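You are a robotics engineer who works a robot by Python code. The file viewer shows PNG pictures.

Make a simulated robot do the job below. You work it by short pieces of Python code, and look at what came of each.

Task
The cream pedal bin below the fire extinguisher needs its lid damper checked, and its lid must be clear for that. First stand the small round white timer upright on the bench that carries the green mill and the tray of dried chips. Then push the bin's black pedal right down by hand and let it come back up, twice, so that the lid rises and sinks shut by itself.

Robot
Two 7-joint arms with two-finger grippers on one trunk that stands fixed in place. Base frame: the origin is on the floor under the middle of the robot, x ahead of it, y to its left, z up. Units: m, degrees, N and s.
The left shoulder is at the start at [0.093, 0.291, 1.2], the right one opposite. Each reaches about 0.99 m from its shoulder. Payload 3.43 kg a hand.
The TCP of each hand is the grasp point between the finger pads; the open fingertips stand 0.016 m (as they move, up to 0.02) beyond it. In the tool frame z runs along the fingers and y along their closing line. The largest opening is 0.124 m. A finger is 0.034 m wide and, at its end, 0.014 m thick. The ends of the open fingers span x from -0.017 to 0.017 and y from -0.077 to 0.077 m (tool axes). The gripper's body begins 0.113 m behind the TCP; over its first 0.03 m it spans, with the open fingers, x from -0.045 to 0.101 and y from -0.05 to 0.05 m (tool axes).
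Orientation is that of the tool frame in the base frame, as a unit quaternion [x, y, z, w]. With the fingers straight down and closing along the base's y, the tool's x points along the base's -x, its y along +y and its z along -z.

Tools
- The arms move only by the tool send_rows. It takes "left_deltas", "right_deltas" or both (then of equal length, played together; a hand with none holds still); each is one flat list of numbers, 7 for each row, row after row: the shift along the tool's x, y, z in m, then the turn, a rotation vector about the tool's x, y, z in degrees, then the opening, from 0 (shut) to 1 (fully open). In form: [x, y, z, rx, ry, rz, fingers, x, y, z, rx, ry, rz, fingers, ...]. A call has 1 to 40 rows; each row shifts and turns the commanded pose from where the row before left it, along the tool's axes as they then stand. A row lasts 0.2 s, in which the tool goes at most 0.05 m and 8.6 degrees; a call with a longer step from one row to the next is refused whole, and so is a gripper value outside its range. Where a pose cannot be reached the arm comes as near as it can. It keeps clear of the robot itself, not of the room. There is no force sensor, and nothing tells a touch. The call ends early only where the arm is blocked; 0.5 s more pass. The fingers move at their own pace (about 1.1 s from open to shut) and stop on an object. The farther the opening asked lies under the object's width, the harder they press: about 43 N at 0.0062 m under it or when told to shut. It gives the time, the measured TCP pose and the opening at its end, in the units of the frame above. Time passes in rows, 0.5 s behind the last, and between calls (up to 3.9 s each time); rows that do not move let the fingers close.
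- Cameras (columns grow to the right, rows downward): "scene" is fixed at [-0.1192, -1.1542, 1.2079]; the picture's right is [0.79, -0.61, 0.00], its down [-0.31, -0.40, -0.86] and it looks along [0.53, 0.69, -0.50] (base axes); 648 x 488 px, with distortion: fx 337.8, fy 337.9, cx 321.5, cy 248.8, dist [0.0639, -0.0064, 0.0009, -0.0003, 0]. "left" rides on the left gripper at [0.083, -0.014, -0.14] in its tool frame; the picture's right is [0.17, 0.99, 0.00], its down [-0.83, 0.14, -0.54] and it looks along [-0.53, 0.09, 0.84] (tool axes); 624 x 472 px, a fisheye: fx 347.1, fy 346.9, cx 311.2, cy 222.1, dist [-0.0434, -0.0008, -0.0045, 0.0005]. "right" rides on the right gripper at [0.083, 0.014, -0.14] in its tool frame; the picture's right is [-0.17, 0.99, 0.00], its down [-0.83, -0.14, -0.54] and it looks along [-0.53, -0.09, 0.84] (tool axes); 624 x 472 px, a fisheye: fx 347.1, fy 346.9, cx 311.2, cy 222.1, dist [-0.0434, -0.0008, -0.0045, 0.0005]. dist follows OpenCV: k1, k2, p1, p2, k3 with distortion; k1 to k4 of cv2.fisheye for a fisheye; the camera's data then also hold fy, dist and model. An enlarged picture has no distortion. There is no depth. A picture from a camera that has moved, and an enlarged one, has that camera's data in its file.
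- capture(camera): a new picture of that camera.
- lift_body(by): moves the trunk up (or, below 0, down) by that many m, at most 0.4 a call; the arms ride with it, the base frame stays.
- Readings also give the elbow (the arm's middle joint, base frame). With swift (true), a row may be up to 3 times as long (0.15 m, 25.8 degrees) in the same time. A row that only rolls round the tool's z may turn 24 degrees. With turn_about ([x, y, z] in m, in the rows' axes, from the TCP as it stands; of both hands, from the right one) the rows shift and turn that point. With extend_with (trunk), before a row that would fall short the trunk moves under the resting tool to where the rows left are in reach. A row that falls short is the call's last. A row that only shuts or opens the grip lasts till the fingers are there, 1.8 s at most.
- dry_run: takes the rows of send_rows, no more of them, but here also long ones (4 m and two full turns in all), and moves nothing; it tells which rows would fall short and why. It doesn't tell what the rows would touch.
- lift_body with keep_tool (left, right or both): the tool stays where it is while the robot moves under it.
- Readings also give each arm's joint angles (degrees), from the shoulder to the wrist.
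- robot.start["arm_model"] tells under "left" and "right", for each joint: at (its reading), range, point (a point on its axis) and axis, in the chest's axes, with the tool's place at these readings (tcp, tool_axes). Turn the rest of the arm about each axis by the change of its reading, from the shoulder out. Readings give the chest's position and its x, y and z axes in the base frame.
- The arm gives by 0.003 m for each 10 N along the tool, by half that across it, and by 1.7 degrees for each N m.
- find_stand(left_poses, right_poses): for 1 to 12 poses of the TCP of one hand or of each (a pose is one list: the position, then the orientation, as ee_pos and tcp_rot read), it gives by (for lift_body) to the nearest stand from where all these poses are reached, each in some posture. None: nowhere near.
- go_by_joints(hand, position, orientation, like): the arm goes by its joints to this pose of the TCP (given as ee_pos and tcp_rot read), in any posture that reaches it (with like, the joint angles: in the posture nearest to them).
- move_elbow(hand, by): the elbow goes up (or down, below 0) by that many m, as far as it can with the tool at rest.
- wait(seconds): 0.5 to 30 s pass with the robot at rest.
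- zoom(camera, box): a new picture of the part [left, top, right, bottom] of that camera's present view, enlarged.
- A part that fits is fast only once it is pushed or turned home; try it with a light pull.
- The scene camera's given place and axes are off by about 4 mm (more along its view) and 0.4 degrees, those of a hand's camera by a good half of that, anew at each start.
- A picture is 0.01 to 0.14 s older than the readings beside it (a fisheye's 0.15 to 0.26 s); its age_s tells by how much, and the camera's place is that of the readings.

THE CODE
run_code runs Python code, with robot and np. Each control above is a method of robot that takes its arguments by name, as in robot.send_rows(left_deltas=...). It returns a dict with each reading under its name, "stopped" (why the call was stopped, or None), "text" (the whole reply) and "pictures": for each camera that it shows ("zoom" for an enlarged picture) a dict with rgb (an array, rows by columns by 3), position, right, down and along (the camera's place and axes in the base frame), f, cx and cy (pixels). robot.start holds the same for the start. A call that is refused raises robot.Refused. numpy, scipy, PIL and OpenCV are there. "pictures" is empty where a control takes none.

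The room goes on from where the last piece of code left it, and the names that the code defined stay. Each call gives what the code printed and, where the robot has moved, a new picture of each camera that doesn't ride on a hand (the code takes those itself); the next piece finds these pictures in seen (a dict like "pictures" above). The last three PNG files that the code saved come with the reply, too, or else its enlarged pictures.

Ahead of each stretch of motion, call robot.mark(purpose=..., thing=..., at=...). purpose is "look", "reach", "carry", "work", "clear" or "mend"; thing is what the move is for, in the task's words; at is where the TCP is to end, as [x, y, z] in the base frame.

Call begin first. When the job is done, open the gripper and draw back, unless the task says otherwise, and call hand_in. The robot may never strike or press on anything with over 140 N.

Request:
begin()

```text
The code runs in /workdir/runs/start0.
clock: 0.0
left_ee_pos: [0.428, -0.0692, 1.169]
left_tcp_rot: [-0.001, 1.0, -0.001, 0.001]
left_width: 0.1241
left_joint angles: [169.6, -6.7, -92.7, 88.3, -81.9, 46.2, -172.5]
left_elbow: [0.3554, 0.2146, 1.4713]
right_ee_pos: [0.4387, -0.4599, 1.1418]
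right_tcp_rot: [-0.001, 1.0, -0.001, 0.001]
right_width: 0.124
right_joint angles: [24.5, 132.9, 24.9, 116.1, -78.4, 42.6, 133.7]
right_elbow: [0.1646, -0.5631, 1.4679]
trunk travel left (down, up): [-0.353, 0.237]
chest position: [0.0758, -0.0001, 1.2102]
chest axes: [[0.8367, 0.0003, -0.5476], [-0.0004, 1.0, 0.0], [0.5476, 0.0002, 0.8367]]
at 0 s; pictures: scene
```

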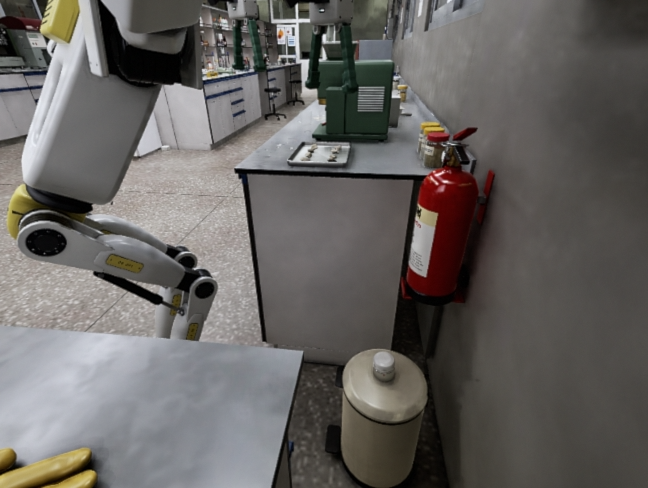

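```python
import numpy as np, cv2, json
from PIL import Image
print(robot.start.keys())
print(robot.start['text'])
print(json.dumps(robot.start['arm_model'],default=lambda o:np.array(o).tolist()))
def save(p,name):
    Image.fromarray(np.array(p['rgb']).astype(np.uint8)).save(name)
L0=robot.capture(camera='left')['pictures']['left']; R0=robot.capture(camera='right')['pictures']['right']
save(L0,'L0.png'); save(R0,'R0.png')
Z0=robot.zoom(camera='scene',box=[300,330,460,488])['pictures']['zoom']; save(Z0,'Z0.png')
for p in (L0,R0,Z0): print({k:v for k,v in p.items() if k!='rgb'}, p['rgb'].shape)
S0=robot.start['pictures']['scene']; print({k:v for k,v in S0.items() if k!='rgb'})
```

```text
dict_keys(['stopped', 'text', 'clock', 'left_ee_pos', 'left_tcp_rot', 'left_width', 'left_joint angles', 'left_elbow', 'right_ee_pos', 'right_tcp_rot', 'right_width', 'right_joint angles', 'right_elbow', 'trunk travel left (down, up)', 'chest position', 'chest axes', 'pictures', 'arm_model'])
clock: 0.0
left_ee_pos: [0.428, -0.0692, 1.169]
left_tcp_rot: [-0.001, 1.0, -0.001, 0.001]
left_width: 0.1241
left_joint angles: [169.6, -6.7, -92.7, 88.3, -81.9, 46.2, -172.5]
left_elbow: [0.3554, 0.2146, 1.4713]
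right_ee_pos: [0.4387, -0.4599, 1.1418]
right_tcp_rot: [-0.001, 1.0, -0.001, 0.001]
right_width: 0.124
right_joint angles: [24.5, 132.9, 24.9, 116.1, -78.4, 42.6, 133.7]
right_elbow: [0.1646, -0.5631, 1.4679]
trunk travel left (down, up): [-0.353, 0.237]
chest position: [0.0758, -0.0001, 1.2102]
chest axes: [[0.8367, 0.0003, -0.5476], [-0.0004, 1.0, 0.0], [0.5476, 0.0002, 0.8367]]
{"left": {"at": [169.6, -6.7, -92.67, 88.34, -81.89, 46.16, -172.46], "range": [[-66.0, 170.0], [-23.0, 147.0], [-147.0, 147.0], [2.0, 144.0], [-84.0, 84.0], [-115.0, 115.0], [-172.0, 172.0]], "point": [[0.02, 0.216, 0.0], [0.02, 0.291, 0.0], [0.0407, 0.2775, 0.1128], [0.0898, 0.2142, 0.3719], [0.1038, -0.0622, 0.3774], [0.1823, -0.0698, 0.3624], [0.2124, -0.0699, 0.3164]], "axis": [[0.0, -1.0, 0.0], [-0.9836, 0.0, 0.1806], [-0.1794, 0.1167, -0.9768], [0.9835, 0.0463, -0.175], [-0.1786, 0.0879, -0.98], [0.1091, 0.9916, 0.069], [-0.5485, 0.0021, 0.8361]], "slides": [false, false, false, false, false, false, false], "tcp": [0.3167, -0.0703, 0.1575], "tool_axes": [[-0.8361, -0.0022, -0.5485], [-0.0007, 1.0, -0.003], [0.5485, -0.0021, -0.8361]]}, "right": {"at": [24.46, 132.95, 24.86, 116.08, -78.43, 42.64, 133.73], "range": [[-66.0, 170.0], [-23.0, 147.0], [-147.0, 147.0], [2.0, 144.0], [-84.0, 84.0], [-115.0, 115.0], [-172.0, 172.0]], "point": [[0.02, -0.2161, 0.0], [0.02, -0.291, 0.0], [-0.0126, -0.3755, 0.0716], [-0.0661, -0.5634, 0.2597], [0.1422, -0.4213, 0.3738], [0.206, -0.4606, 0.3451], [0.2362, -0.4606, 0.2991]], "axis": [[0.0, -1.0, 0.0], [-0.9103, 0.0, -0.414], [-0.2821, -0.732, 0.6202], [-0.6577, 0.6182, 0.4305], [0.0537, -0.5316, 0.8453], [0.6042, 0.6912, 0.3963], [0.5485, 0.0, -0.8362]], "slides": [false, false, false, false, false, false, false], "tcp": [0.3404, -0.4606, 0.1402], "tool_axes":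 [[-0.8362, 0.0, -0.5485], [0.0, 1.0, -0.0001], [0.5485, 0.0, -0.8362]]}}
{'position': array([ 0.3445, -0.0854,  1.3089]), 'right': array([-0.1679,  0.9858, -0.0018]), 'down': array([0.8294, 0.1422, 0.5403]), 'along': array([ 0.5328,  0.0892, -0.8415]), 'f': 347.1, 'cx': 311.2, 'cy': 222.1, 'fy': 346.9, 'dist': array([-0.0434, -0.0008, -0.0045,  0.0005]), 'model': 'fisheye', 'age_s': 0.196} (472, 624, 3)
{'position': array([ 0.3552, -0.4473,  1.2812]), 'right': array([1.641e-01, 9.864e-01, 1.000e-04]), 'down': array([ 0.8307, -0.1383,  0.5392]), 'along': array([ 0.5319, -0.0883, -0.8422]), 'f': 347.1, 'cx': 311.2, 'cy': 222.1, 'fy': 346.9, 'dist': array([-0.0434, -0.0008, -0.0045,  0.0005]), 'model': 'fisheye', 'age_s': 0.25} (472, 624, 3)
{'position': array([-0.1192, -1.1542,  1.2079]), 'right': array([ 0.7941, -0.6078,  0.    ]), 'down': array([-0.3053, -0.3989, -0.8647]), 'along': array([ 0.5256,  0.6867, -0.5023]), 'f': 1083.8, 'cx': 139.0, 'cy': -256.8, 'age_s': 0.043} (488, 648, 3)
{'position': array([-0.1192, -1.1542,  1.2079]), 'right': array([ 0.7941, -0.6078,  0.    ]), 'down': array([-0.3053, -0.3989, -0.8647]), 'along': array([ 0.5256,  0.6867, -0.5023]), 'f': 337.8, 'cx': 321.5, 'cy': 248.8, 'fy': 337.9, 'dist': array([ 0.0639, -0.0064,  0.0009, -0.0003,  0.    ]), 'model': 'radial', 'age_s': 0.043}
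at 0 s; pictures: L0.png, R0.png, Z0.png
```

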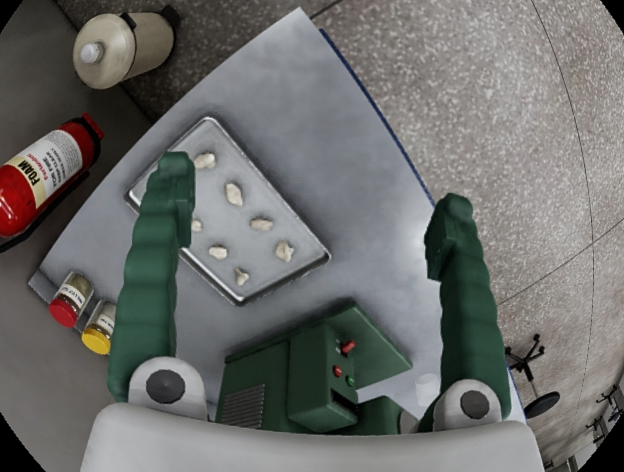

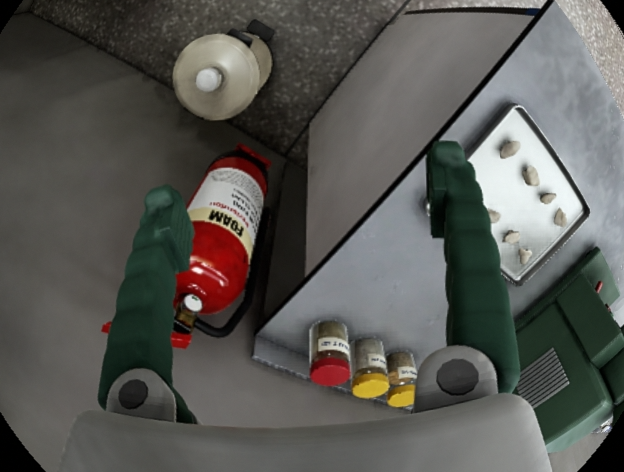

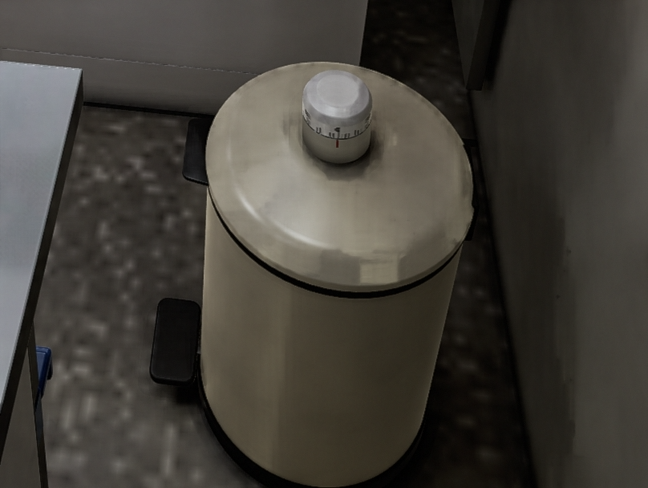

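```python
from scipy.spatial.transform import Rotation as Rot
def ray(p,u,v):
    fx=p['f']; fy=p.get('fy',fx)
    K=np.array([[fx,0,p['cx']],[0,fy,p['cy']],[0,0,1.]])
    pt=np.array([[[u,v]]],float)
    m=p.get('model')
    if m=='fisheye':
        x,y=(u-p['cx'])/fx,(v-p['cy'])/fy
        td=np.hypot(x,y); k=p['dist']; t=td
        for _ in range(30):
            f=t*(1+k[0]*t**2+k[1]*t**4+k[2]*t**6+k[3]*t**8)-td
            df=1+3*k[0]*t**2+5*k[1]*t**4+7*k[2]*t**6+9*k[3]*t**8
            t-=f/df
        d=np.array([np.sin(t)*x/max(td,1e-9),np.sin(t)*y/max(td,1e-9),np.cos(t)])
    elif m=='radial':
        x,y=cv2.undistortPoints(pt,K,np.array(p['dist']))[0,0]; d=np.array([x,y,1.])
    else:
        d=np.array([(u-p['cx'])/fx,(v-p['cy'])/fy,1.])
    w=d[0]*np.array(p['right'])+d[1]*np.array(p['down'])+d[2]*np.array(p['along'])
    return np.array(p['position'],float), w/np.linalg.norm(w)
def proj(p,X):
    X=np.atleast_2d(np.array(X,float))-np.array(p['position'])
    c=np.stack([X@np.array(p['right']),X@np.array(p['down']),X@np.array(p['along'])],1)
    fx=p['f']; fy=p.get('fy',fx); m=p.get('model')
    if m=='fisheye':
        r=np.hypot(c[:,0],c[:,1]); t=np.arctan2(r,c[:,2]); k=p['dist']
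        td=t*(1+k[0]*t**2+k[1]*t**4+k[2]*t**6+k[3]*t**8)
        x=c[:,0]/np.maximum(r,1e-9)*td; y=c[:,1]/np.maximum(r,1e-9)*td
    else:
        x=c[:,0]/c[:,2]; y=c[:,1]/c[:,2]
        if m=='radial':
            k1,k2,p1,p2,k3=p['dist']; r2=x*x+y*y; s=1+k1*r2+k2*r2*r2+k3*r2**3
            x,y=x*s+2*p1*x*y+p2*(r2+2*x*x), y*s+p1*(r2+2*y*y)+2*p2*x*y
    return np.stack([fx*x+p['cx'],fy*y+p['cy']],1)
def tri(*obs):
    A=np.zeros((3,3)); b=np.zeros(3); rs=[]
    for p,u,v in obs:
        o,d=ray(p,u,v); M=np.eye(3)-np.outer(d,d); A+=M; b+=M@o; rs.append((o,M))
    X=np.linalg.solve(A,b)
    return X,[round(float(np.linalg.norm(M@(X-o))),4) for o,M in rs]
def onz(p,u,v,z):
    o,d=ray(p,u,v); return o+d*(z-o[2])/d[2]
np.set_printoptions(precision=4,suppress=True)
ZR=robot.zoom(camera='right',box=[160,10,290,130])['pictures']['zoom']; save(ZR,'ZR.png')
ZL=robot.zoom(camera='left',box=[65,0,190,100])['pictures']['zoom']; save(ZL,'ZL.png')
ZB=robot.zoom(camera='scene',box=[225,50,490,250])['pictures']['zoom']; save(ZB,'ZB.png')
for p in (ZR,ZL,ZB): print({k:v for k,v in p.items() if k!='rgb'}, p['rgb'].shape)
```

```text
{'position': array([ 0.3552, -0.4473,  1.2812]), 'right': array([0.1641, 0.9864, 0.0001]), 'down': array([ 0.8307, -0.1383,  0.5392]), 'along': array([ 0.5319, -0.0883, -0.8422]), 'f': 1202.0, 'cx': 688.8, 'cy': 951.9, 'age_s': 0.25} (624, 624, 3)
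{'position': array([ 0.3445, -0.0854,  1.3089]), 'right': array([-0.1679,  0.9858, -0.0018]), 'down': array([0.8294, 0.1422, 0.5403]), 'along': array([ 0.5328,  0.0892, -0.8415]), 'f': 798.6, 'cx': 932.1, 'cy': 887.9, 'age_s': 0.196} (624, 624, 3)
{'position': array([-0.1192, -1.1542,  1.2079]), 'right': array([ 0.7941, -0.6078,  0.    ]), 'down': array([-0.3053, -0.3989, -0.8647]), 'along': array([ 0.5256,  0.6867, -0.5023]), 'f': 835.3, 'cx': 237.3, 'cy': 483.3, 'age_s': 0.043} (488, 648, 3)
at 0 s; pictures: ZR.png, ZL.png, ZB.png
```

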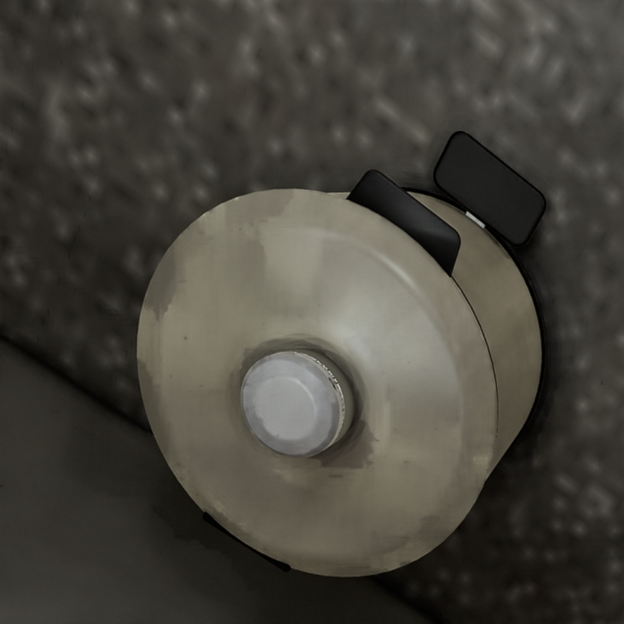

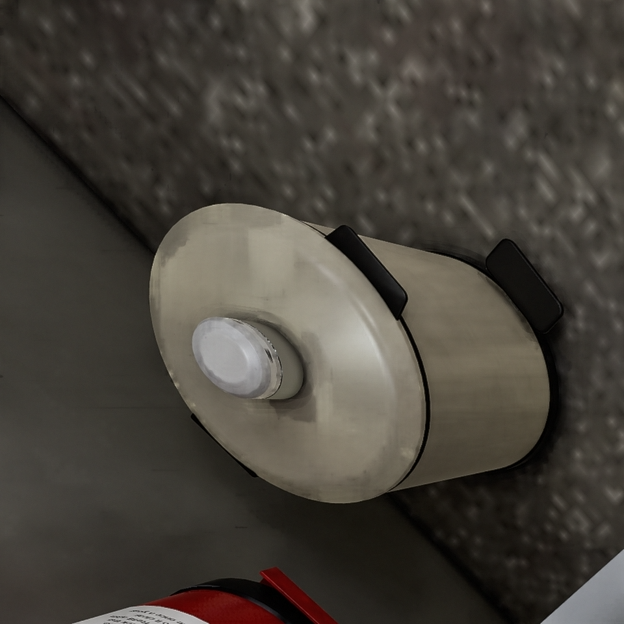

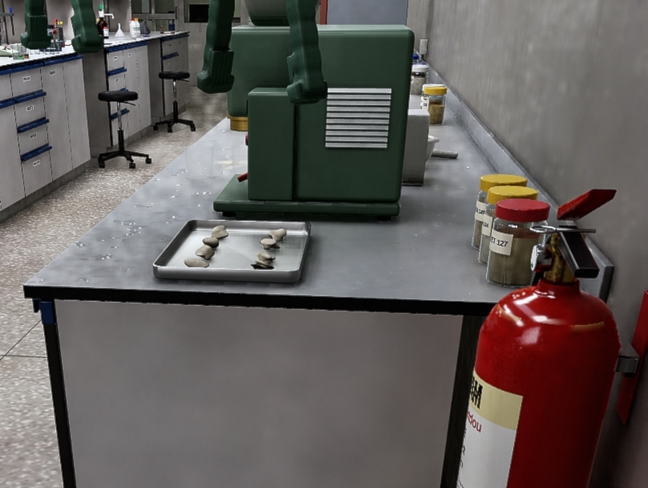

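```python
print('timer top',tri((ZR,284,403),(ZL,225,357),(Z0,337,89)))
print('pedal centre',tri((ZR,489,187),(ZL,525,285),(Z0,175,340)))
print('pedal c1 (far from scene / near bench side, outer)',tri((ZR,549,200),(ZL,567,311),(Z0,159,298)))
print('pedal c2',tri((ZR,455,127),(ZL,506,235),(Z0,148,380)))
print('pedal c3',tri((ZR,430,172),(ZL,484,260),(Z0,193,384)))
print('tab c1',tri((ZR,462,235),(ZL,409,296),(Z0,190,118)))
print('tab c2',tri((ZR,372,167),(ZL,344,223),(Z0,182,179)))
print('bench corner near-left',tri((L0,301,7),(R0,553,1),(ZB,24,285)))
print('bench corner wall',tri((L0,28,284),(R0,255,334)))
print('tray c',tri((L0,209,116),(R0,516,103),(ZB,154,264)))
print('tray c',tri((L0,331,258),(R0,591,211),(ZB,190,221)))
print('tray c',tri((L0,239,305),(R0,517,285),(ZB,311,222)))
print('jar red top',tri((L0,63,314),(R0,330,372),(ZB,522,203)))
print('ext gauge/top',tri((R0,192,303),(S0,450,150)))
```

```text
timer top (array([ 0.4349, -0.718 ,  0.4506]), [0.0059, 0.0043, 0.0031])
pedal centre (array([ 0.3354, -0.6186,  0.0379]), [0.0054, 0.0031, 0.0045])
pedal c1 (far from scene / near bench side, outer) (array([ 0.3534, -0.5687,  0.0355]), [0.0056, 0.0035, 0.0038])
pedal c2 (array([ 0.2873, -0.6359,  0.0378]), [0.0042, 0.0029, 0.0021])
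pedal c3 (array([ 0.3181, -0.6669,  0.039 ]), [0.0071, 0.0035, 0.0066])
tab c1 (array([ 0.3646, -0.5988,  0.353 ]), [0.0053, 0.0034, 0.0039])
tab c2 (array([ 0.317 , -0.6476,  0.351 ]), [0.0037, 0.0025, 0.0016])
bench corner near-left (array([ 0.3194, -0.1055,  0.8745]), [0.0032, 0.0053, 0.0039])
bench corner wall (array([ 0.8233, -0.6199,  0.9189]), [0.0233, 0.0233])
tray c (array([ 0.4691, -0.1972,  0.8964]), [0.0036, 0.006, 0.0038])
tray c (array([ 0.6627, -0.0006,  0.8945]), [0.0027, 0.0053, 0.0033])
tray c (array([ 0.8012, -0.1396,  0.8938]), [0.0023, 0.0045, 0.0057])
jar red top (array([ 0.8475, -0.4938,  0.9738]), [0.0042, 0.0061, 0.0058])
ext gauge/top (array([ 0.6526, -0.6609,  0.9847]), [0.0106, 0.0106])
at 0 s; pictures: none, as the robot has not moved
```

```python
print('near bench corner', onz(S0,303,351,0.875), onz(S0,275,487,0.875), onz(S0,0,326,0.875))
Z1=robot.zoom(camera='scene',box=[355,335,415,395])['pictures']['zoom']; save(Z1,'Z1.png')
Z2=robot.zoom(camera='scene',box=[300,410,380,480])['pictures']['zoom']; save(Z2,'Z2.png')
Z3=robot.zoom(camera='scene',box=[380,110,520,320])['pictures']['zoom']; save(Z3,'Z3.png')
def quat_from(z,x):
    z=np.array(z,float); z/=np.linalg.norm(z); x=np.array(x,float); x=x-z*(x@z); x/=np.linalg.norm(x)
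    return Rot.from_matrix(np.stack([x,np.cross(z,x),z],1)).as_quat()
qd=[0,1,0,0]
n=np.array([-0.707,0.707,0]); 
def tilt(a): a=np.radians(a); return -n*np.sin(a)+np.array([0,0,-np.cos(a)])
for name,poses in {'timer':[[0.435,-0.718,0.42]+qd],'place':[[0.726,-0.378,0.905]+qd],
   'both':[[0.435,-0.718,0.42]+qd,[0.726,-0.378,0.905]+qd],
   'pedal25':[[0.325,-0.61,0.02]+list(quat_from(tilt(25),n))],
   'pedal35':[[0.325,-0.61,0.02]+list(quat_from(tilt(35),n))],
   'all':[[0.435,-0.718,0.42]+qd,[0.726,-0.378,0.905]+qd,[0.325,-0.61,0.02]+list(quat_from(tilt(25),n))]}.items():
    try: print(name, robot.find_stand(right_poses=[[float(v) for v in p] for p in poses])['text'])
    except Exception as e: print(name,e)
```

```text
near bench corner [ 0.0515 -0.8921  0.875 ] [-0.055  -1.0034  0.875 ] [-0.2443 -0.5988  0.875 ]
timer by: -0.3
place by: -0.1
both by: -0.1
pedal25 by: -0.3
pedal35 by: None
all by: None
at 0 s; pictures: scene, Z1.png, Z2.png, Z3.png
```

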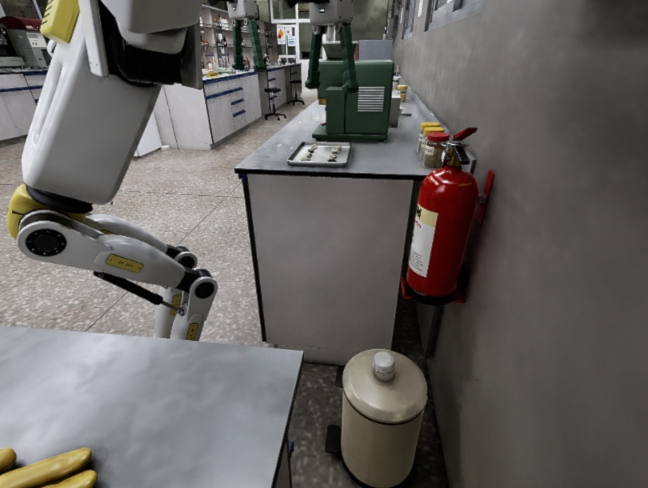

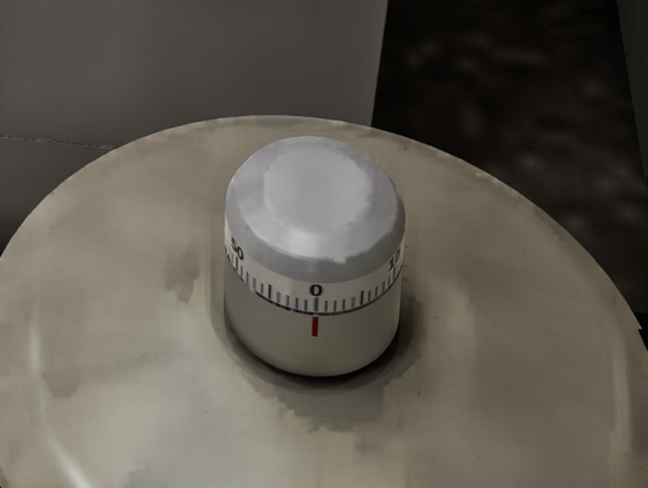

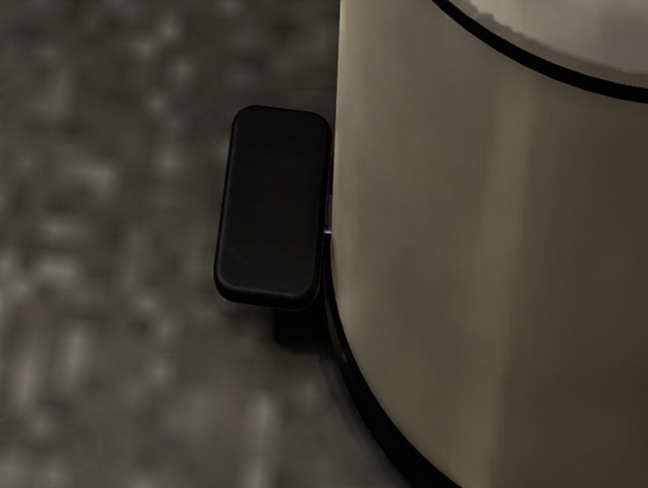

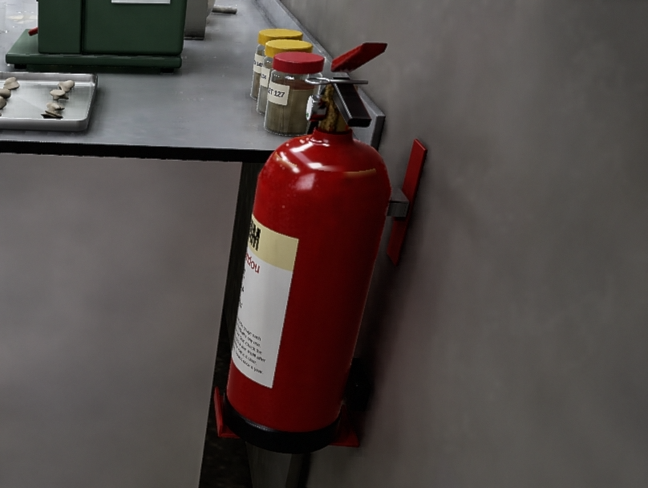

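```python
from scipy.optimize import least_squares
# refine the camera tilts with shared points
pts={'tt':[('R',ZR,284,403),('L',ZL,225,357),('S',Z1,315,190)],
 'pc':[('R',ZR,489,187),('L',ZL,525,285),('S',Z2,273,198)],
 't1':[('R',ZR,462,235),('L',ZL,409,296),('S',Z0,190,118)],
 't2':[('R',ZR,372,167),('L',ZL,344,223),('S',Z0,182,179)],
 'bc':[('L',L0,301,7),('R',R0,553,1),('S',ZB,24,285)],
 'c1':[('L',L0,209,116),('R',R0,516,103),('S',ZB,154,264)],
 'c2':[('L',L0,331,258),('R',R0,591,211),('S',ZB,190,221)],
 'jr':[('L',L0,63,314),('R',R0,330,372),('S',ZB,522,203)]}
def adj(p,d):
    q=dict(p); Rm=Rot.from_rotvec(d[:3]).as_matrix()
    for k in('right','down','along'): q[k]=Rm@np.array(p[k])
    q['position']=np.array(p['position'])+d[3:6]; return q
names=list(pts); X0=np.array([tri(*[o[1:] for o in pts[k]])[0] for k in names])
def res(x):
    D={'S':x[0:6],'L':x[6:12],'R':x[12:18]}; X=x[18:].reshape(-1,3); r=[]
    for i,k in enumerate(names):
        for c,p,u,v in pts[k]:
            o,d=ray(adj(p,D[c]),u,v); e=X[i]-o; r+=list((e-d*(e@d))/(0.0012 if p['f']>500 else 0.003))
    r+=list(x[0:3]/np.radians(0.3))+list(x[3:6]/0.003)
    for j in(6,12): r+=list(x[j:j+3]/np.radians(0.2))+list(x[j+3:j+6]/0.002)
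    return np.array(r)
s=least_squares(res,np.r_[np.zeros(18),X0.ravel()]); x=s.x
print(np.degrees(x[[0,1,2,6,7,8,12,13,14]]),x[[3,4,5,9,10,11,15,16,17]],s.cost)
for k,X in zip(names,x[18:].reshape(-1,3)): print(k,X)
DS,DL,DR=x[0:6],x[6:12],x[12:18]
def circ(c,r,n=60):
    a=np.linspace(0,2*np.pi,n); return np.array(c)+np.stack([r*np.cos(a),r*np.sin(a),0*a],1)
def fitcirc(obs,c0,r0):
    def f(x):
        r=[]
        for p,uv in obs:
            for u,v in uv: r.append(np.linalg.norm(onz(p,u,v,x[2])[:2]-x[:2])-x[3])
        return r
    s=least_squares(f,np.r_[c0,r0]); return s.x,np.abs(s.fun).max()
aZR,aZL,aZ0,aZ1,aZ2=adj(ZR,DR),adj(ZL,DL),adj(Z0,DS),adj(Z1,DS),adj(Z2,DS)
print('lid',fitcirc([(aZR,[(137,350),(275,188),(180,240),(180,485),(350,576),(440,545),(497,420),(480,325)]),(aZL,[(149,290),(228,203),(175,225),(345,503),(428,410),(415,345)]),(aZ0,[(206,160),(230,235),(360,292),(440,270),(472,190)])],[0.43,-0.71,0.37],0.12))
print('timer seam',fitcirc([(aZ1,[(226,255),(245,285),(275,305),(316,313),(360,305),(390,287),(403,262)]),(aZR,[(345,405),(339,380),(320,358),(340,430)]),(aZL,[(283,372),(278,350),(262,330),(276,394)])],[0.435,-0.718,0.42],0.03))
print('timer base',fitcirc([(aZ1,[(226,322),(245,354),(275,371),(312,377),(355,370),(385,350),(399,320)]),(aZR,[(354,405),(348,380),(330,358),(345,435)]),(aZL,[(304,372),(298,350),(280,330),(295,394)])],[0.435,-0.718,0.39],0.03))
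print('ext bottom',tri((Z3,283,410),(R0,238,172)), 'neck',tri((Z3,335,135),(R0,197,300)))
print('wall floor',onz(aZR,0,335,0),onz(aZL,0,97,0),onz(aZL,510,622,0),onz(aZ0,530,480,0))
for uv in [(212,302),(232,103),(334,112),(318,305)]: print('pedal corner',onz(aZ2,*uv,x[18:].reshape(-1,3)[1][2]))
```

```text
[ 0.0767  0.2229  0.1305 -0.0898  0.0074 -0.1679  0.0154 -0.0652 -0.0517] [ 0.0001 -0.0007 -0.0008 -0.0021 -0.0008 -0.0001  0.002   0.0011  0.0005] 9.645655924474033
tt [ 0.433  -0.7186  0.4492]
pc [ 0.3334 -0.6179  0.0402]
t1 [ 0.3627 -0.5988  0.3527]
t2 [ 0.3151 -0.6476  0.3507]
bc [ 0.319  -0.1055  0.8744]
c1 [ 0.4679 -0.1976  0.8971]
c2 [ 0.6622 -0.0002  0.892 ]
jr [ 0.8433 -0.4938  0.9758]
lid (array([ 0.4406, -0.725 ,  0.3486,  0.1264]), np.float64(0.005215761100205857))
timer seam (array([ 0.4341, -0.7182,  0.4222,  0.0312]), np.float64(0.0011638975573393037))
timer base (array([ 0.4355, -0.7203,  0.3895,  0.0308]), np.float64(0.002162415783585947))
ext bottom (array([ 0.657 , -0.6751,  0.5699]), [0.0157, 0.0157]) neck (array([ 0.6785, -0.6718,  0.9423]), [0.0029, 0.0029])
wall floor [ 0.3713 -1.113   0.    ] [ 0.2506 -1.2344  0.    ] [ 0.7837 -0.7046  0.    ] [ 0.5438 -0.9349  0.    ]
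pedal corner [ 0.2808 -0.6394  0.0402]
pedal corner [ 0.3484 -0.5683  0.0402]
pedal corner [ 0.3855 -0.6027  0.0402]
pedal corner [ 0.3189 -0.6702  0.0402]
at 0 s; pictures: none, as the robot has not moved
```

```python
AM=robot.start['arm_model']
def fk(side,q,cp,cA):
    m=AM[side]; R=np.eye(3); t=np.zeros(3); P=[]
    for i in range(7):
        a=np.array(m['axis'][i]); a=a/np.linalg.norm(a); p=np.array(m['point'][i])
        P.append(R@p+t)
        Ri=Rot.from_rotvec(a*np.radians(q[i]-m['at'][i])).as_matrix()
        t=R@(p-Ri@p)+t; R=R@Ri
    tcp=R@np.array(m['tcp'])+t; T=R@np.array(m['tool_axes']).T
    C=np.array(cA).T
    return C@tcp+cp, C@T, np.array(P)@C.T+cp
st=robot.start; cp0=np.array(st['chest position']); cA0=np.array(st['chest axes'])
for sd in('left','right'):
    p,T,P=fk(sd,st[sd+'_joint angles'],cp0,cA0); print(p,Rot.from_matrix(T).as_quat()); print(P)
def ik(side,pos,Rm,q0,cp,cA,wreg=1e-4):
    rg=np.array(AM[side]['range'],float); q0=np.clip(np.array(q0,float),rg[:,0]+.01,rg[:,1]-.01)
    def f(q):
        p,T,_=fk(side,q,cp,cA)
        return np.r_[p-pos,0.3*Rot.from_matrix(T@Rm.T).as_rotvec(),wreg*np.radians(q-q0)]
    s=least_squares(f,q0,bounds=(rg[:,0],rg[:,1]),max_nfev=60)
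    return s.x,np.linalg.norm(s.fun[:6])
def Rdown(yaw): return Rot.from_euler('z',yaw,degrees=True).as_matrix()@np.diag([-1.,1,-1])
def rows_to(p0,R0m,p1,R1m,g):
    return list(R0m.T@(np.array(p1)-p0))+list(np.degrees(Rot.from_matrix(R0m.T@R1m).as_rotvec()))+[g]
pR=np.array(st['right_ee_pos']); RR=Rot.from_quat(st['right_tcp_rot']).as_matrix()
for yaw in(0,-45,45):
    r=robot.dry_run(right_deltas=[float(v) for v in rows_to(pR,RR,[0.4345,-0.719,0.6],Rdown(yaw),1)+[0,0,0.186,0,0,0,1]])
    print(yaw,r['text'])
```

```text
[ 0.4272 -0.0702  1.1686] [-0.0014  1.     -0.001   0.0003]
[[ 0.0924  0.2159  1.1992]
 [ 0.0924  0.2909  1.1992]
 [ 0.1715  0.2774  1.2823]
 [ 0.3545  0.2142  1.4722]
 [ 0.3696 -0.0622  1.4692]
 [ 0.4271 -0.0697  1.4136]
 [ 0.427  -0.0698  1.3587]]
[ 0.4378 -0.4604  1.1413] [-0.0009  1.      0.0003  0.0014]
[[ 0.0926 -0.2162  1.1992]
 [ 0.0927 -0.2911  1.1992]
 [ 0.1046 -0.3757  1.2769]
 [ 0.1627 -0.5637  1.4635]
 [ 0.3993 -0.4214  1.4453]
 [ 0.4371 -0.4605  1.3863]
 [ 0.4373 -0.4605  1.3313]]
0 right hand would fall short: row 2 (row 2: joint 1 at its end (1 is at the shoulder); short by 0.151 m and 0.0 degrees; the last pose is in reach with the trunk moved by -0.15 m; with extend_with the robot looks for a place from which the rows are in reach)
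-45 right hand would fall short: row 2 (row 2: joint 1, 7 at its end (1 is at the shoulder); short by 0.152 m and 0.0 degrees; the last pose is in reach with the trunk moved by -0.15 m; with extend_with the robot looks for a place from which the rows are in reach)
45 right hand would fall short: row 2 (row 2: joint 1 at its end (1 is at the shoulder); short by 0.151 m and 0.0 degrees; the last pose is in reach with the trunk moved by -0.15 m; with extend_with the robot looks for a place from which the rows are in reach)
at 0 s; pictures: scene
```

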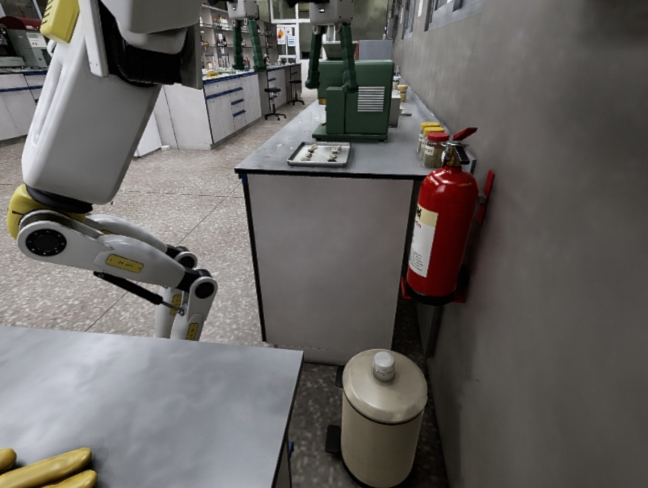

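```python
import time
rng=np.random.default_rng(0)
def sols(side,pos,Rm,cp,cA,n=30):
    rg=np.array(AM[side]['range'],float); out=[]
    for _ in range(n):
        q,e=ik(side,np.array(pos),Rm,rng.uniform(rg[:,0],rg[:,1]),cp,cA,wreg=1e-5)
        if e<1e-3:
            mg=np.min(np.minimum(q-rg[:,0],rg[:,1]-q)); out.append((mg,q,fk(side,q,cp,cA)[2][3]))
    out.sort(key=lambda o:-o[0]); return out
t=time.time()
for dz in(-0.15,-0.35):
  for nm,pos,Rm in[('timer',[0.4345,-0.719,0.414],Rdown(0)),('place',[0.726,-0.378,0.90],Rdown(0))]:
    o=sols('right',pos,Rm,cp0+[0,0,dz],cA0,24); print(dz,nm,len(o))
    for m,q,e in o[:8]: print('   ',round(m),q.round(0),e.round(2))
print(time.time()-t)
```

```text
-0.15 timer 13
    31 [ 48.  24.  50.  57. -30. -84. -24.] [ 0.2  -0.47  0.72]
    29 [ 49.  20.  49.  60.  -6. -86. -46.] [ 0.21 -0.45  0.72]
    26 [ 68.  61. -60.  47. -58.  -3.  68.] [ 0.22 -0.61  0.89]
    23 [ 64.  60. -52.  46. -61.  -7.  65.] [ 0.22 -0.61  0.88]
    21 [  99.   62. -126.   57.  -33.   17.   98.] [ 0.27 -0.62  0.95]
    18 [ 48.  40.  26.  43. -66. -61.  24.] [ 0.2  -0.55  0.78]
    17 [ 55.  54. -20.  42. -67. -26.  50.] [ 0.21 -0.6   0.84]
    16 [  76.   20.   74.   41.   68.  -51. -135.] [ 0.34 -0.45  0.8 ]
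-0.15 place 3
    0 [ 151.   17. -136.   46.  -84.   44.  111.] [ 0.44 -0.38  1.2 ]
    0 [ 151.   17. -135.   46.  -84.   44.  111.] [ 0.44 -0.38  1.2 ]
    0 [ 151.   17. -135.   46.  -84.   44.  111.] [ 0.44 -0.38  1.2 ]
-0.35 timer 13
    31 [-22. 106.  18.  83. -53.  14.  97.] [ 0.21 -0.66  0.89]
    31 [-22. 106.  18.  82. -53.  14.  97.] [ 0.21 -0.66  0.89]
    18 [ 133.   81. -124.   80.  -66.    6.   90.] [ 0.18 -0.67  0.85]
    16 [ 124.   81. -113.   79.  -68.    4.   89.] [ 0.18 -0.67  0.84]
    14 [135.  27. 126.  83.  50.  15. 158.] [ 0.42 -0.49  0.9 ]
    12 [108.  82. -93.  78. -72.   2.  87.] [ 0.18 -0.67  0.82]
    12 [107.  82. -91.  78. -72.   1.  87.] [ 0.18 -0.67  0.82]
    12 [106.  82. -91.  78. -72.   1.  87.] [ 0.18 -0.67  0.82]
-0.35 place 0
11.803335905075073
at 0 s; pictures: none, as the robot has not moved
```

```python
def Rt(az,tilt):
    a,t=np.radians([az,tilt]); o=np.array([np.cos(a),np.sin(a),0]); z=o*np.sin(t)+np.array([0,0,-np.cos(t)])
    x=-o*np.cos(t)+np.array([0,0,-np.sin(t)]); return np.stack([x,np.cross(z,x),z],1)
TIM=np.array([0.4345,-0.719,0.419]); PL=np.array([0.722,-0.382,0.905])
for dz in(0,-0.08):
  for tl in(30,35):
   for nm,pos,Rm in[('timer',TIM,Rt(-45,tl)),('place',PL,Rt(-10,tl))]:
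    o=sols('right',pos,Rm,cp0+[0,0,dz],cA0,20); print(dz,tl,nm,len(o))
    for m,q,e in o[:6]: print('   ',round(m),q.round(0),e.round(2))
```

```text
0 30 timer 14
    42 [ 39.  44. -36.  44.  -8. -18.  91.] [ 0.15 -0.54  0.91]
    42 [ 37.  19.  35.  44.  -8. -28.  17.] [ 0.14 -0.43  0.84]
    42 [ 36.  20.  31.  44.  -9. -27.  22.] [ 0.14 -0.44  0.85]
    42 [ 34.  36. -12.  44. -10. -21.  69.] [ 0.13 -0.51  0.89]
    42 [ 34.  36. -12.  44. -10. -21.  68.] [ 0.13 -0.51  0.89]
    42 [ 34.  26.  16.  44. -10. -25.  39.] [ 0.13 -0.47  0.86]
0 30 place 12
    16 [128.  48. -99.  96. -68. -22. 145.] [ 0.37 -0.56  1.22]
    12 [-40. 135.  62.  97. -58. -16. 150.] [ 0.38 -0.54  1.27]
    11 [  66.    5.    6.  101.   -1. -104.    4.] [ 0.33 -0.33  0.89]
    11 [  66.    9.   -1.  101.   16. -104.   -6.] [ 0.32 -0.35  0.9 ]
    10 [-36. 137.  55.  98. -54. -15. 152.] [ 0.38 -0.54  1.29]
    8 [-32. 139.  48.  98. -50. -12. 154.] [ 0.38 -0.52  1.31]
0 35 timer 8
    43 [ 37.  42. -37.  45.   0. -18.  89.] [ 0.14 -0.54  0.9 ]
    43 [ 39.  44. -45.  45.   1. -18.  96.] [ 0.14 -0.54  0.91]
    43 [ 35.  40. -28.  45.  -1. -18.  81.] [ 0.13 -0.53  0.89]
    43 [ 33.  37. -18.  45.  -2. -19.  72.] [ 0.12 -0.51  0.89]
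    43 [ 32.  32.  -4.  45.  -3. -19.  58.] [ 0.12 -0.49  0.87]
    43 [ 33.  24.  17.  45.  -5. -20.  36.] [ 0.12 -0.45  0.85]
0 35 place 17
    18 [125.  50. -97. 100. -66. -29. 145.] [ 0.36 -0.57  1.21]
    15 [120.  50. -89.  99. -69. -31. 143.] [ 0.36 -0.57  1.19]
    15 [-43. 132.  66. 101. -57. -25. 149.] [ 0.37 -0.56  1.25]
    14 [  64.   13.   -9.  103.   38. -101.  -19.] [ 0.31 -0.37  0.89]
    13 [-39. 134.  58. 101. -54. -23. 152.] [ 0.37 -0.55  1.27]
    10 [-34. 137.  51. 102. -49. -21. 154.] [ 0.37 -0.54  1.29]
-0.08 30 timer 10
    66 [ 31.  57. -35.  68. -13. -28. 103.] [ 0.11 -0.6   0.89]
    66 [ 24.  48. -12.  68. -16. -32.  85.] [ 0.08 -0.57  0.85]
    66 [ 22.  44.  -5.  68. -17. -33.  78.] [ 0.07 -0.55  0.84]
    60 [ 22.  37.   6.  68. -18. -36.  66.] [ 0.06 -0.53  0.81]
    60 [ 22.  37.   7.  68. -18. -36.  65.] [ 0.06 -0.52  0.81]
    55 [ 43.  62. -59.  68. -10. -26. 117.] [ 0.14 -0.62  0.92]
-0.08 30 place 13
    12 [-34. 135.  67.  97. -67. -11. 150.] [ 0.37 -0.54  1.22]
    9 [-25. 138.  53.  99. -58.  -7. 154.] [ 0.36 -0.53  1.26]
    8 [-24. 139.  50.  99. -56.  -6. 155.] [ 0.36 -0.53  1.27]
    8 [-24. 139.  50.  99. -56.  -6. 155.] [ 0.36 -0.52  1.27]
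    4 [-49. 132.  92.  95. -80. -19. 145.] [ 0.37 -0.55  1.16]
    3 [-18. 144.  38. 100. -47.  -2. 159.] [ 0.36 -0.5   1.3 ]
-0.08 35 timer 11
    67 [ 29.  56. -36.  69.  -4. -30. 100.] [ 0.1  -0.6   0.89]
    67 [ 25.  52. -26.  69.  -5. -31.  93.] [ 0.09 -0.59  0.87]
    67 [ 22.  49. -18.  69.  -6. -31.  86.] [ 0.07 -0.57  0.86]
    67 [ 21.  44.  -9.  69.  -7. -32.  77.] [ 0.06 -0.56  0.84]
    57 [ 20.  34.   7.  69.  -9. -34.  60.] [ 0.05 -0.51  0.81]
    57 [ 42.  62. -62.  69.  -2. -30. 115.] [ 0.14 -0.62  0.92]
-0.08 35 place 14
    12 [-28. 135.  56. 103. -59. -15. 155.] [ 0.36 -0.54  1.25]
    12 [-27. 135.  56. 103. -58. -15. 155.] [ 0.36 -0.54  1.25]
    7 [130.  50. -89. 100. -77. -25. 147.] [ 0.36 -0.56  1.15]
    5 [128.  50. -86. 100. -79. -26. 146.] [ 0.37 -0.56  1.14]
    5 [  71.   12.   -4.  106.   19. -110.   -7.] [ 0.35 -0.37  0.84]
    4 [  72.   15.   -9.  105.   29. -111.  -12.] [ 0.35 -0.39  0.85]
at 0 s; pictures: none, as the robot has not moved
```

```python
U=np.array([0.714,0.700,0]); W=np.array([0.700,-0.714,0]); BC=np.array([0.319,-0.1055,0])
def uw(p): p=np.array(p); return np.array([(p-BC)@U,(p-BC)@W,p[2]])
def dbox(p,lo,hi): return np.linalg.norm(np.maximum(0,np.maximum(np.array(lo)-p,p-np.array(hi))))
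def dcyl(p,c,r,z0,z1): return np.hypot(max(0,np.hypot(p[0]-c[0],p[1]-c[1])-r),max(0,z0-p[2],p[2]-z1))
BIN=np.array([0.440,-0.724])
def clear(side,q,cp,cA,op=0.077):
    p,T,P=fk(side,q,cp,cA); S=[]
    for a,b,r in[(P[1],P[3],0.065),(P[3],P[4],0.06),(P[4],P[6],0.05)]:
        S+=[(a+(b-a)*s,r) for s in np.linspace(0,1,6)]
    for x_,y_,z_ in[(sx,sy,sz) for sx in(-0.045,0.11) for sy in(-0.05,0.05) for sz in(-0.113,-0.17)]+[(sx,sy,0.016) for sx in(-.017,.017) for sy in(-op,op)]:
        S.append((p+T@np.array([x_,y_,z_]),0))
    return {k:round(min(f(s)-r for s,r in S),3) for k,f in{
      'bench':lambda s:dbox(uw(s),[0,0,0],[3,0.75,0.875]),'near':lambda s:dbox(uw(s),[-3,-1,0],[-0.73,0.30,0.9]),
      'ext':lambda s:dcyl(s,(0.678,-0.672),0.085,0.53,1.05),'wall':lambda s:0.75-uw(s)[1],'bin':lambda s:dcyl(s,BIN,0.127,0,0.37)}.items()}
RG=Rt(-45,35); PRE=TIM-0.12*RG[:,2]+[0,0,0.02]
q0=np.array(st['right_joint angles'])
for seed in([50,60,-60,80,0,-25,115],[30,60,-35,80,0,-25,110],[80,70,-90,80,0,-25,130]):
    q1,e=ik('right',PRE,RG,seed,cp0,cA0); print(q1.round(0),e)
    for s_ in np.linspace(0,1,6):
        q=q0+(q1-q0)*s_; p,T,P=fk('right',q,cp0,cA0); print('  ',p.round(2),P[3].round(2),{k:float(v) for k,v in clear('right',q,cp0,cA0).items()})
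fl=lambda a:[float(v) for v in np.ravel(a)]
print(robot.dry_run(right_deltas=fl(rows_to(pR,RR,PRE,RG,1)+rows_to(PRE,RG,TIM,RG,1)))['text'])
```

```text
[ 37.  70. -66.  89.   4. -41. 119.] 2.319673093954883e-08
   [ 0.44 -0.46  1.14] [ 0.16 -0.56  1.46] {'bench': 0.269, 'near': 0.466, 'ext': 0.191, 'wall': 0.346, 'bin': 0.758}
   [ 0.5  -0.55  1.05] [ 0.15 -0.62  1.39] {'bench': 0.203, 'near': 0.457, 'ext': 0.085, 'wall': 0.244, 'bin': 0.653}
   [ 0.53 -0.63  0.93] [ 0.13 -0.66  1.31] {'bench': 0.148, 'near': 0.394, 'ext': 0.06, 'wall': 0.171, 'bin': 0.529}
   [ 0.52 -0.68  0.8 ] [ 0.12 -0.68  1.22] {'bench': 0.179, 'near': 0.306, 'ext': 0.029, 'wall': 0.15, 'bin': 0.389}
   [ 0.47 -0.7   0.65] [ 0.12 -0.67  1.13] {'bench': 0.229, 'near': 0.229, 'ext': 0.063, 'wall': 0.189, 'bin': 0.253}
   [ 0.39 -0.67  0.54] [ 0.12 -0.64  1.04] {'bench': 0.27, 'near': 0.188, 'ext': 0.14, 'wall': 0.276, 'bin': 0.144}
[ 20.  65. -40.  89.   2. -40. 108.] 2.2240515379889934e-08
   [ 0.44 -0.46  1.14] [ 0.16 -0.56  1.46] {'bench': 0.269, 'near': 0.466, 'ext': 0.191, 'wall': 0.346, 'bin': 0.758}
   [ 0.51 -0.53  1.05] [ 0.16 -0.62  1.39] {'bench': 0.196, 'near': 0.457, 'ext': 0.077, 'wall': 0.247, 'bin': 0.652}
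   [ 0.56 -0.59  0.94] [ 0.14 -0.66  1.3 ] {'bench': 0.123, 'near': 0.386, 'ext': 0.022, 'wall': 0.17, 'bin': 0.535}
   [ 0.55 -0.65  0.81] [ 0.12 -0.68  1.2 ] {'bench': 0.138, 'near': 0.291, 'ext': 0.028, 'wall': 0.139, 'bin': 0.402}
   [ 0.49 -0.69  0.67] [ 0.1  -0.67  1.11] {'bench': 0.201, 'near': 0.21, 'ext': 0.044, 'wall': 0.172, 'bin': 0.264}
   [ 0.39 -0.67  0.54] [ 0.07 -0.63  1.02] {'bench': 0.27, 'near': 0.156, 'ext': 0.14, 'wall': 0.276, 'bin': 0.144}
[  64.   71. -101.   89.    6.  -41.  131.] 2.6991588906249592e-08
   [ 0.44 -0.46  1.14] [ 0.16 -0.56  1.46] {'bench': 0.269, 'near': 0.466, 'ext': 0.191, 'wall': 0.346, 'bin': 0.758}
   [ 0.49 -0.57  1.05] [ 0.13 -0.62  1.39] {'bench': 0.216, 'near': 0.454, 'ext': 0.103, 'wall': 0.242, 'bin': 0.65}
   [ 0.5  -0.66  0.92] [ 0.11 -0.66  1.31] {'bench': 0.186, 'near': 0.378, 'ext': 0.064, 'wall': 0.182, 'bin': 0.512}
   [ 0.48 -0.7   0.77] [ 0.11 -0.68  1.22] {'bench': 0.225, 'near': 0.292, 'ext': 0.056, 'wall': 0.18, 'bin': 0.359}
   [ 0.43 -0.7   0.63] [ 0.13 -0.67  1.13] {'bench': 0.255, 'near': 0.23, 'ext': 0.094, 'wall': 0.223, 'bin': 0.227}
   [ 0.39 -0.67  0.54] [ 0.16 -0.65  1.06] {'bench': 0.27, 'near': 0.225, 'ext': 0.14, 'wall': 0.276, 'bin': 0.144}
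every row is in reach
at 0 s; pictures: scene
```

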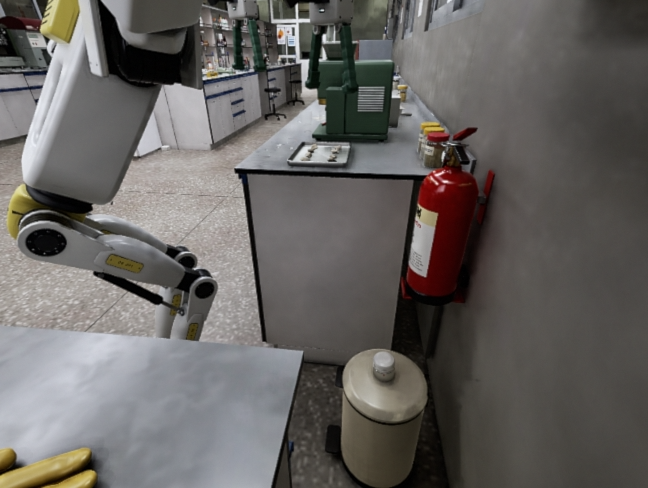

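```python
from scipy.spatial.transform import Slerp
from scipy.interpolate import PchipInterpolator
def seq_rows(poses,g):
    out=[]
    for i in range(len(poses)-1):
        out+=rows_to(poses[i][0],poses[i][1],poses[i+1][0],poses[i+1][1],g[i] if hasattr(g,'__len__') else g)
    return fl(out)
def path(way,vmax=0.04,amax=6.0,ease=True,nmin=2):
    P=np.array([w[0] for w in way],float); Rs=Rot.from_matrix([w[1] for w in way])
    d=np.maximum(np.linalg.norm(np.diff(P,axis=0),axis=1)/vmax,np.degrees((Rs[:-1].inv()*Rs[1:]).magnitude())/amax)
    s=np.r_[0,np.cumsum(np.maximum(d,1e-6))]
    f=PchipInterpolator(s,P) if len(way)>2 else (lambda t:P[0]+np.outer(t/s[-1],P[1]-P[0]))
    sl=Slerp(s,Rs)
    n=max(nmin,int(np.ceil(s[-1]))+(2 if ease else 0))
    while True:
        w=np.ones(n)
        if ease and n>=4: w[0]=w[-1]=0.35; w[1]=w[-2]=0.75
        t=np.r_[0,np.cumsum(w)]/w.sum()*s[-1]; t[-1]=s[-1]; t=np.minimum(t,s[-1])
        pp=f(t); rr=sl(t)
        if np.linalg.norm(np.diff(pp,axis=0),axis=1).max()<=0.049 and np.degrees((rr[:-1].inv()*rr[1:]).magnitude()).max()<=8.4: break
        n+=1
    return [(pp[i],rr[i].as_matrix()) for i in range(n+1)]
RP=Rt(-12,35)
carry=[(TIM,RG),(TIM+[-0.01,0.01,0.07],RG),(np.array([0.44,-0.57,0.76]),Rt(-35,35)),(np.array([0.52,-0.46,0.97]),Rt(-22,35)),(np.array([0.66,-0.40,0.985]),Rt(-14,35)),(PL+[0,0,0.04],RP)]
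pa=path([(pR,RR),(PRE,RG)]); pc=path(carry)
print(len(pa),len(pc))
print(robot.dry_run(right_deltas=seq_rows([(pR,RR),(PRE,RG)]+carry+[(PL,RP)],1))['text'])
print(robot.dry_run(right_deltas=seq_rows(pa,1))['text'])
```

```text
20 25
right hand would fall short: row 5, 6 (row 5: joint 5, 7 at its end (1 is at the shoulder); short by 0.095 m and 4.0 degrees; another posture of the arm reaches the last pose; with extend_with the robot looks for a place from which the rows are in reach)
every row is in reach
at 0 s; pictures: scene
```

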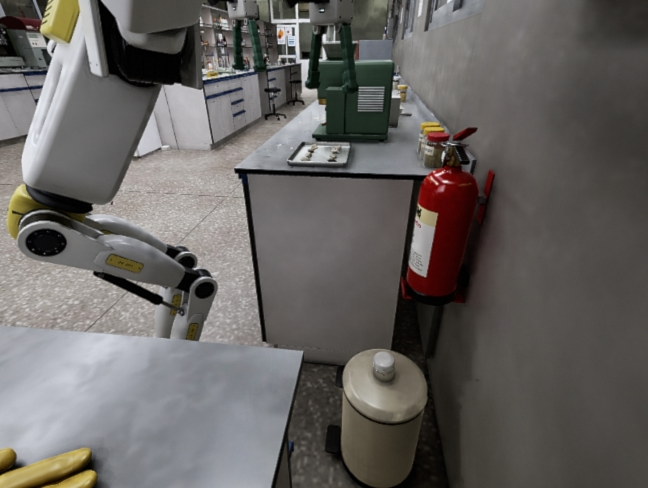

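```python
for tl in(30,35):
  for azs in[(-35,-22,-14,-12),(-25,0,5,5),(-15,15,15,15),(-10,25,30,30),(-45,-45,-40,-40)]:
    RG_=Rt(-45,tl); PRE_=TIM-0.12*RG_[:,2]+[0,0,0.02]
    c=[(TIM,RG_),(TIM+[-0.01,0.01,0.07],RG_),(np.array([0.47,-0.55,0.76]),Rt(azs[0],tl)),(np.array([0.54,-0.47,0.95]),Rt(azs[1],tl)),(np.array([0.66,-0.40,0.97]),Rt(azs[2],tl)),(PL+[0,0,0.04],Rt(azs[3],tl)),(PL,Rt(azs[3],tl))]
    print(tl,azs,robot.dry_run(right_deltas=seq_rows([(pR,RR),(PRE_,RG_)]+c,1))['text'][:200])
```

```text
30 (-35, -22, -14, -12) every row is in reach
30 (-25, 0, 5, 5) every row is in reach
30 (-15, 15, 15, 15) every row is in reach
30 (-10, 25, 30, 30) every row is in reach
30 (-45, -45, -40, -40) right hand would fall short: row 5, 6, 7, 8 (row 5: joint 5, 7 at its end (1 is at the shoulder); short by 0.212 m and 0.0 degrees; another posture of the arm reaches the last pose; with extend_with t
35 (-35, -22, -14, -12) every row is in reach
35 (-25, 0, 5, 5) every row is in reach
35 (-15, 15, 15, 15) every row is in reach
35 (-10, 25, 30, 30) every row is in reach
35 (-45, -45, -40, -40) right hand would fall short: row 5, 6, 7, 8 (row 5: joint 5, 7 at its end (1 is at the shoulder); short by 0.216 m and 0.0 degrees; another posture of the arm reaches the last pose; with extend_with t
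at 0 s; pictures: scene
```

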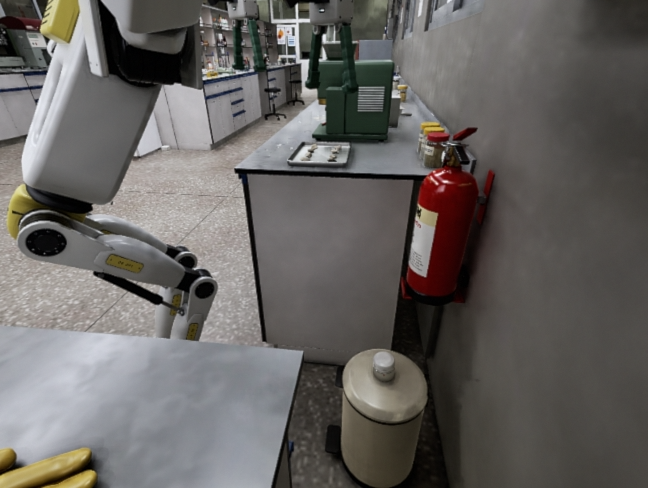

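```python
RG=Rt(-45,30); TIM=np.array([0.4345,-0.719,0.417]); PRE=TIM-0.11*RG[:,2]+[0,0,0.01]
def show(r):
    print(r['text'])
def pose(r,sd='right'): return np.array(r[sd+'_ee_pos']),Rot.from_quat(r[sd+'_tcp_rot']).as_matrix()
pa=path([(pR,RR),(PRE,RG)])
rows=seq_rows(pa,1); print(robot.dry_run(right_deltas=rows)['text'])
robot.mark(purpose='reach',thing='small round white timer',at=fl(TIM))
r=robot.send_rows(right_deltas=rows); show(r); cmd=(PRE.copy(),RG.copy()); print(PRE)
R1=robot.capture(camera='right')['pictures']['right']; save(R1,'R1.png')
uv=proj(R1,TIM)[0]; print(uv)
ZR1=robot.zoom(camera='right',box=[int(uv[0]-90),int(max(0,uv[1]-90)),int(uv[0]+90),int(max(0,uv[1]-90))+180])['pictures']['zoom']
def overlay(p,curves,name):
    im=np.array(p['rgb']).astype(np.uint8).copy()
    for c in curves:
        for u,v in proj(p,c):
            if np.isfinite(u) and abs(u)<5000 and abs(v)<5000: cv2.circle(im,(int(round(u)),int(round(v))),1,(0,255,255),-1)
    Image.fromarray(im).save(name)
overlay(ZR1,[circ([0.4345,-0.719,0.389],0.031,40),circ([0.4345,-0.719,0.422],0.031,40),[[0.4345,-0.719,0.449]]],'ZR1.png')
```

```text
every row is in reach
clock: 4.3
left_ee_pos: [0.428, -0.0692, 1.169]
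left_tcp_rot: [-0.001, 1.0, -0.001, 0.001]
left_width: 0.1241
left_joint angles: [169.7, -6.7, -92.6, 88.3, -82.0, 46.3, -172.5]
left_elbow: [0.3554, 0.2146, 1.4713]
right_ee_pos: [0.3928, -0.68, 0.5222]
right_tcp_rot: [0.369, 0.894, -0.099, 0.235]
right_width: 0.124
right_joint angles: [17.0, 59.5, -25.5, 83.7, -11.7, -36.3, 104.1]
right_elbow: [0.0629, -0.6155, 0.9926]
right joints allow a turn about the tool's z of: [170.0, -310.0]
trunk travel left (down, up): [-0.353, 0.237]
chest position: [0.0752, 0.0001, 1.2102]
chest axes: [[0.8363, 0.0, -0.5483], [0.0, 1.0, 0.0], [0.5483, 0.0, 0.8363]]
[ 0.3956 -0.6801  0.5223]
[312.0982 129.1014]
at 4 s; pictures: scene, R1.png, ZR1.png
```

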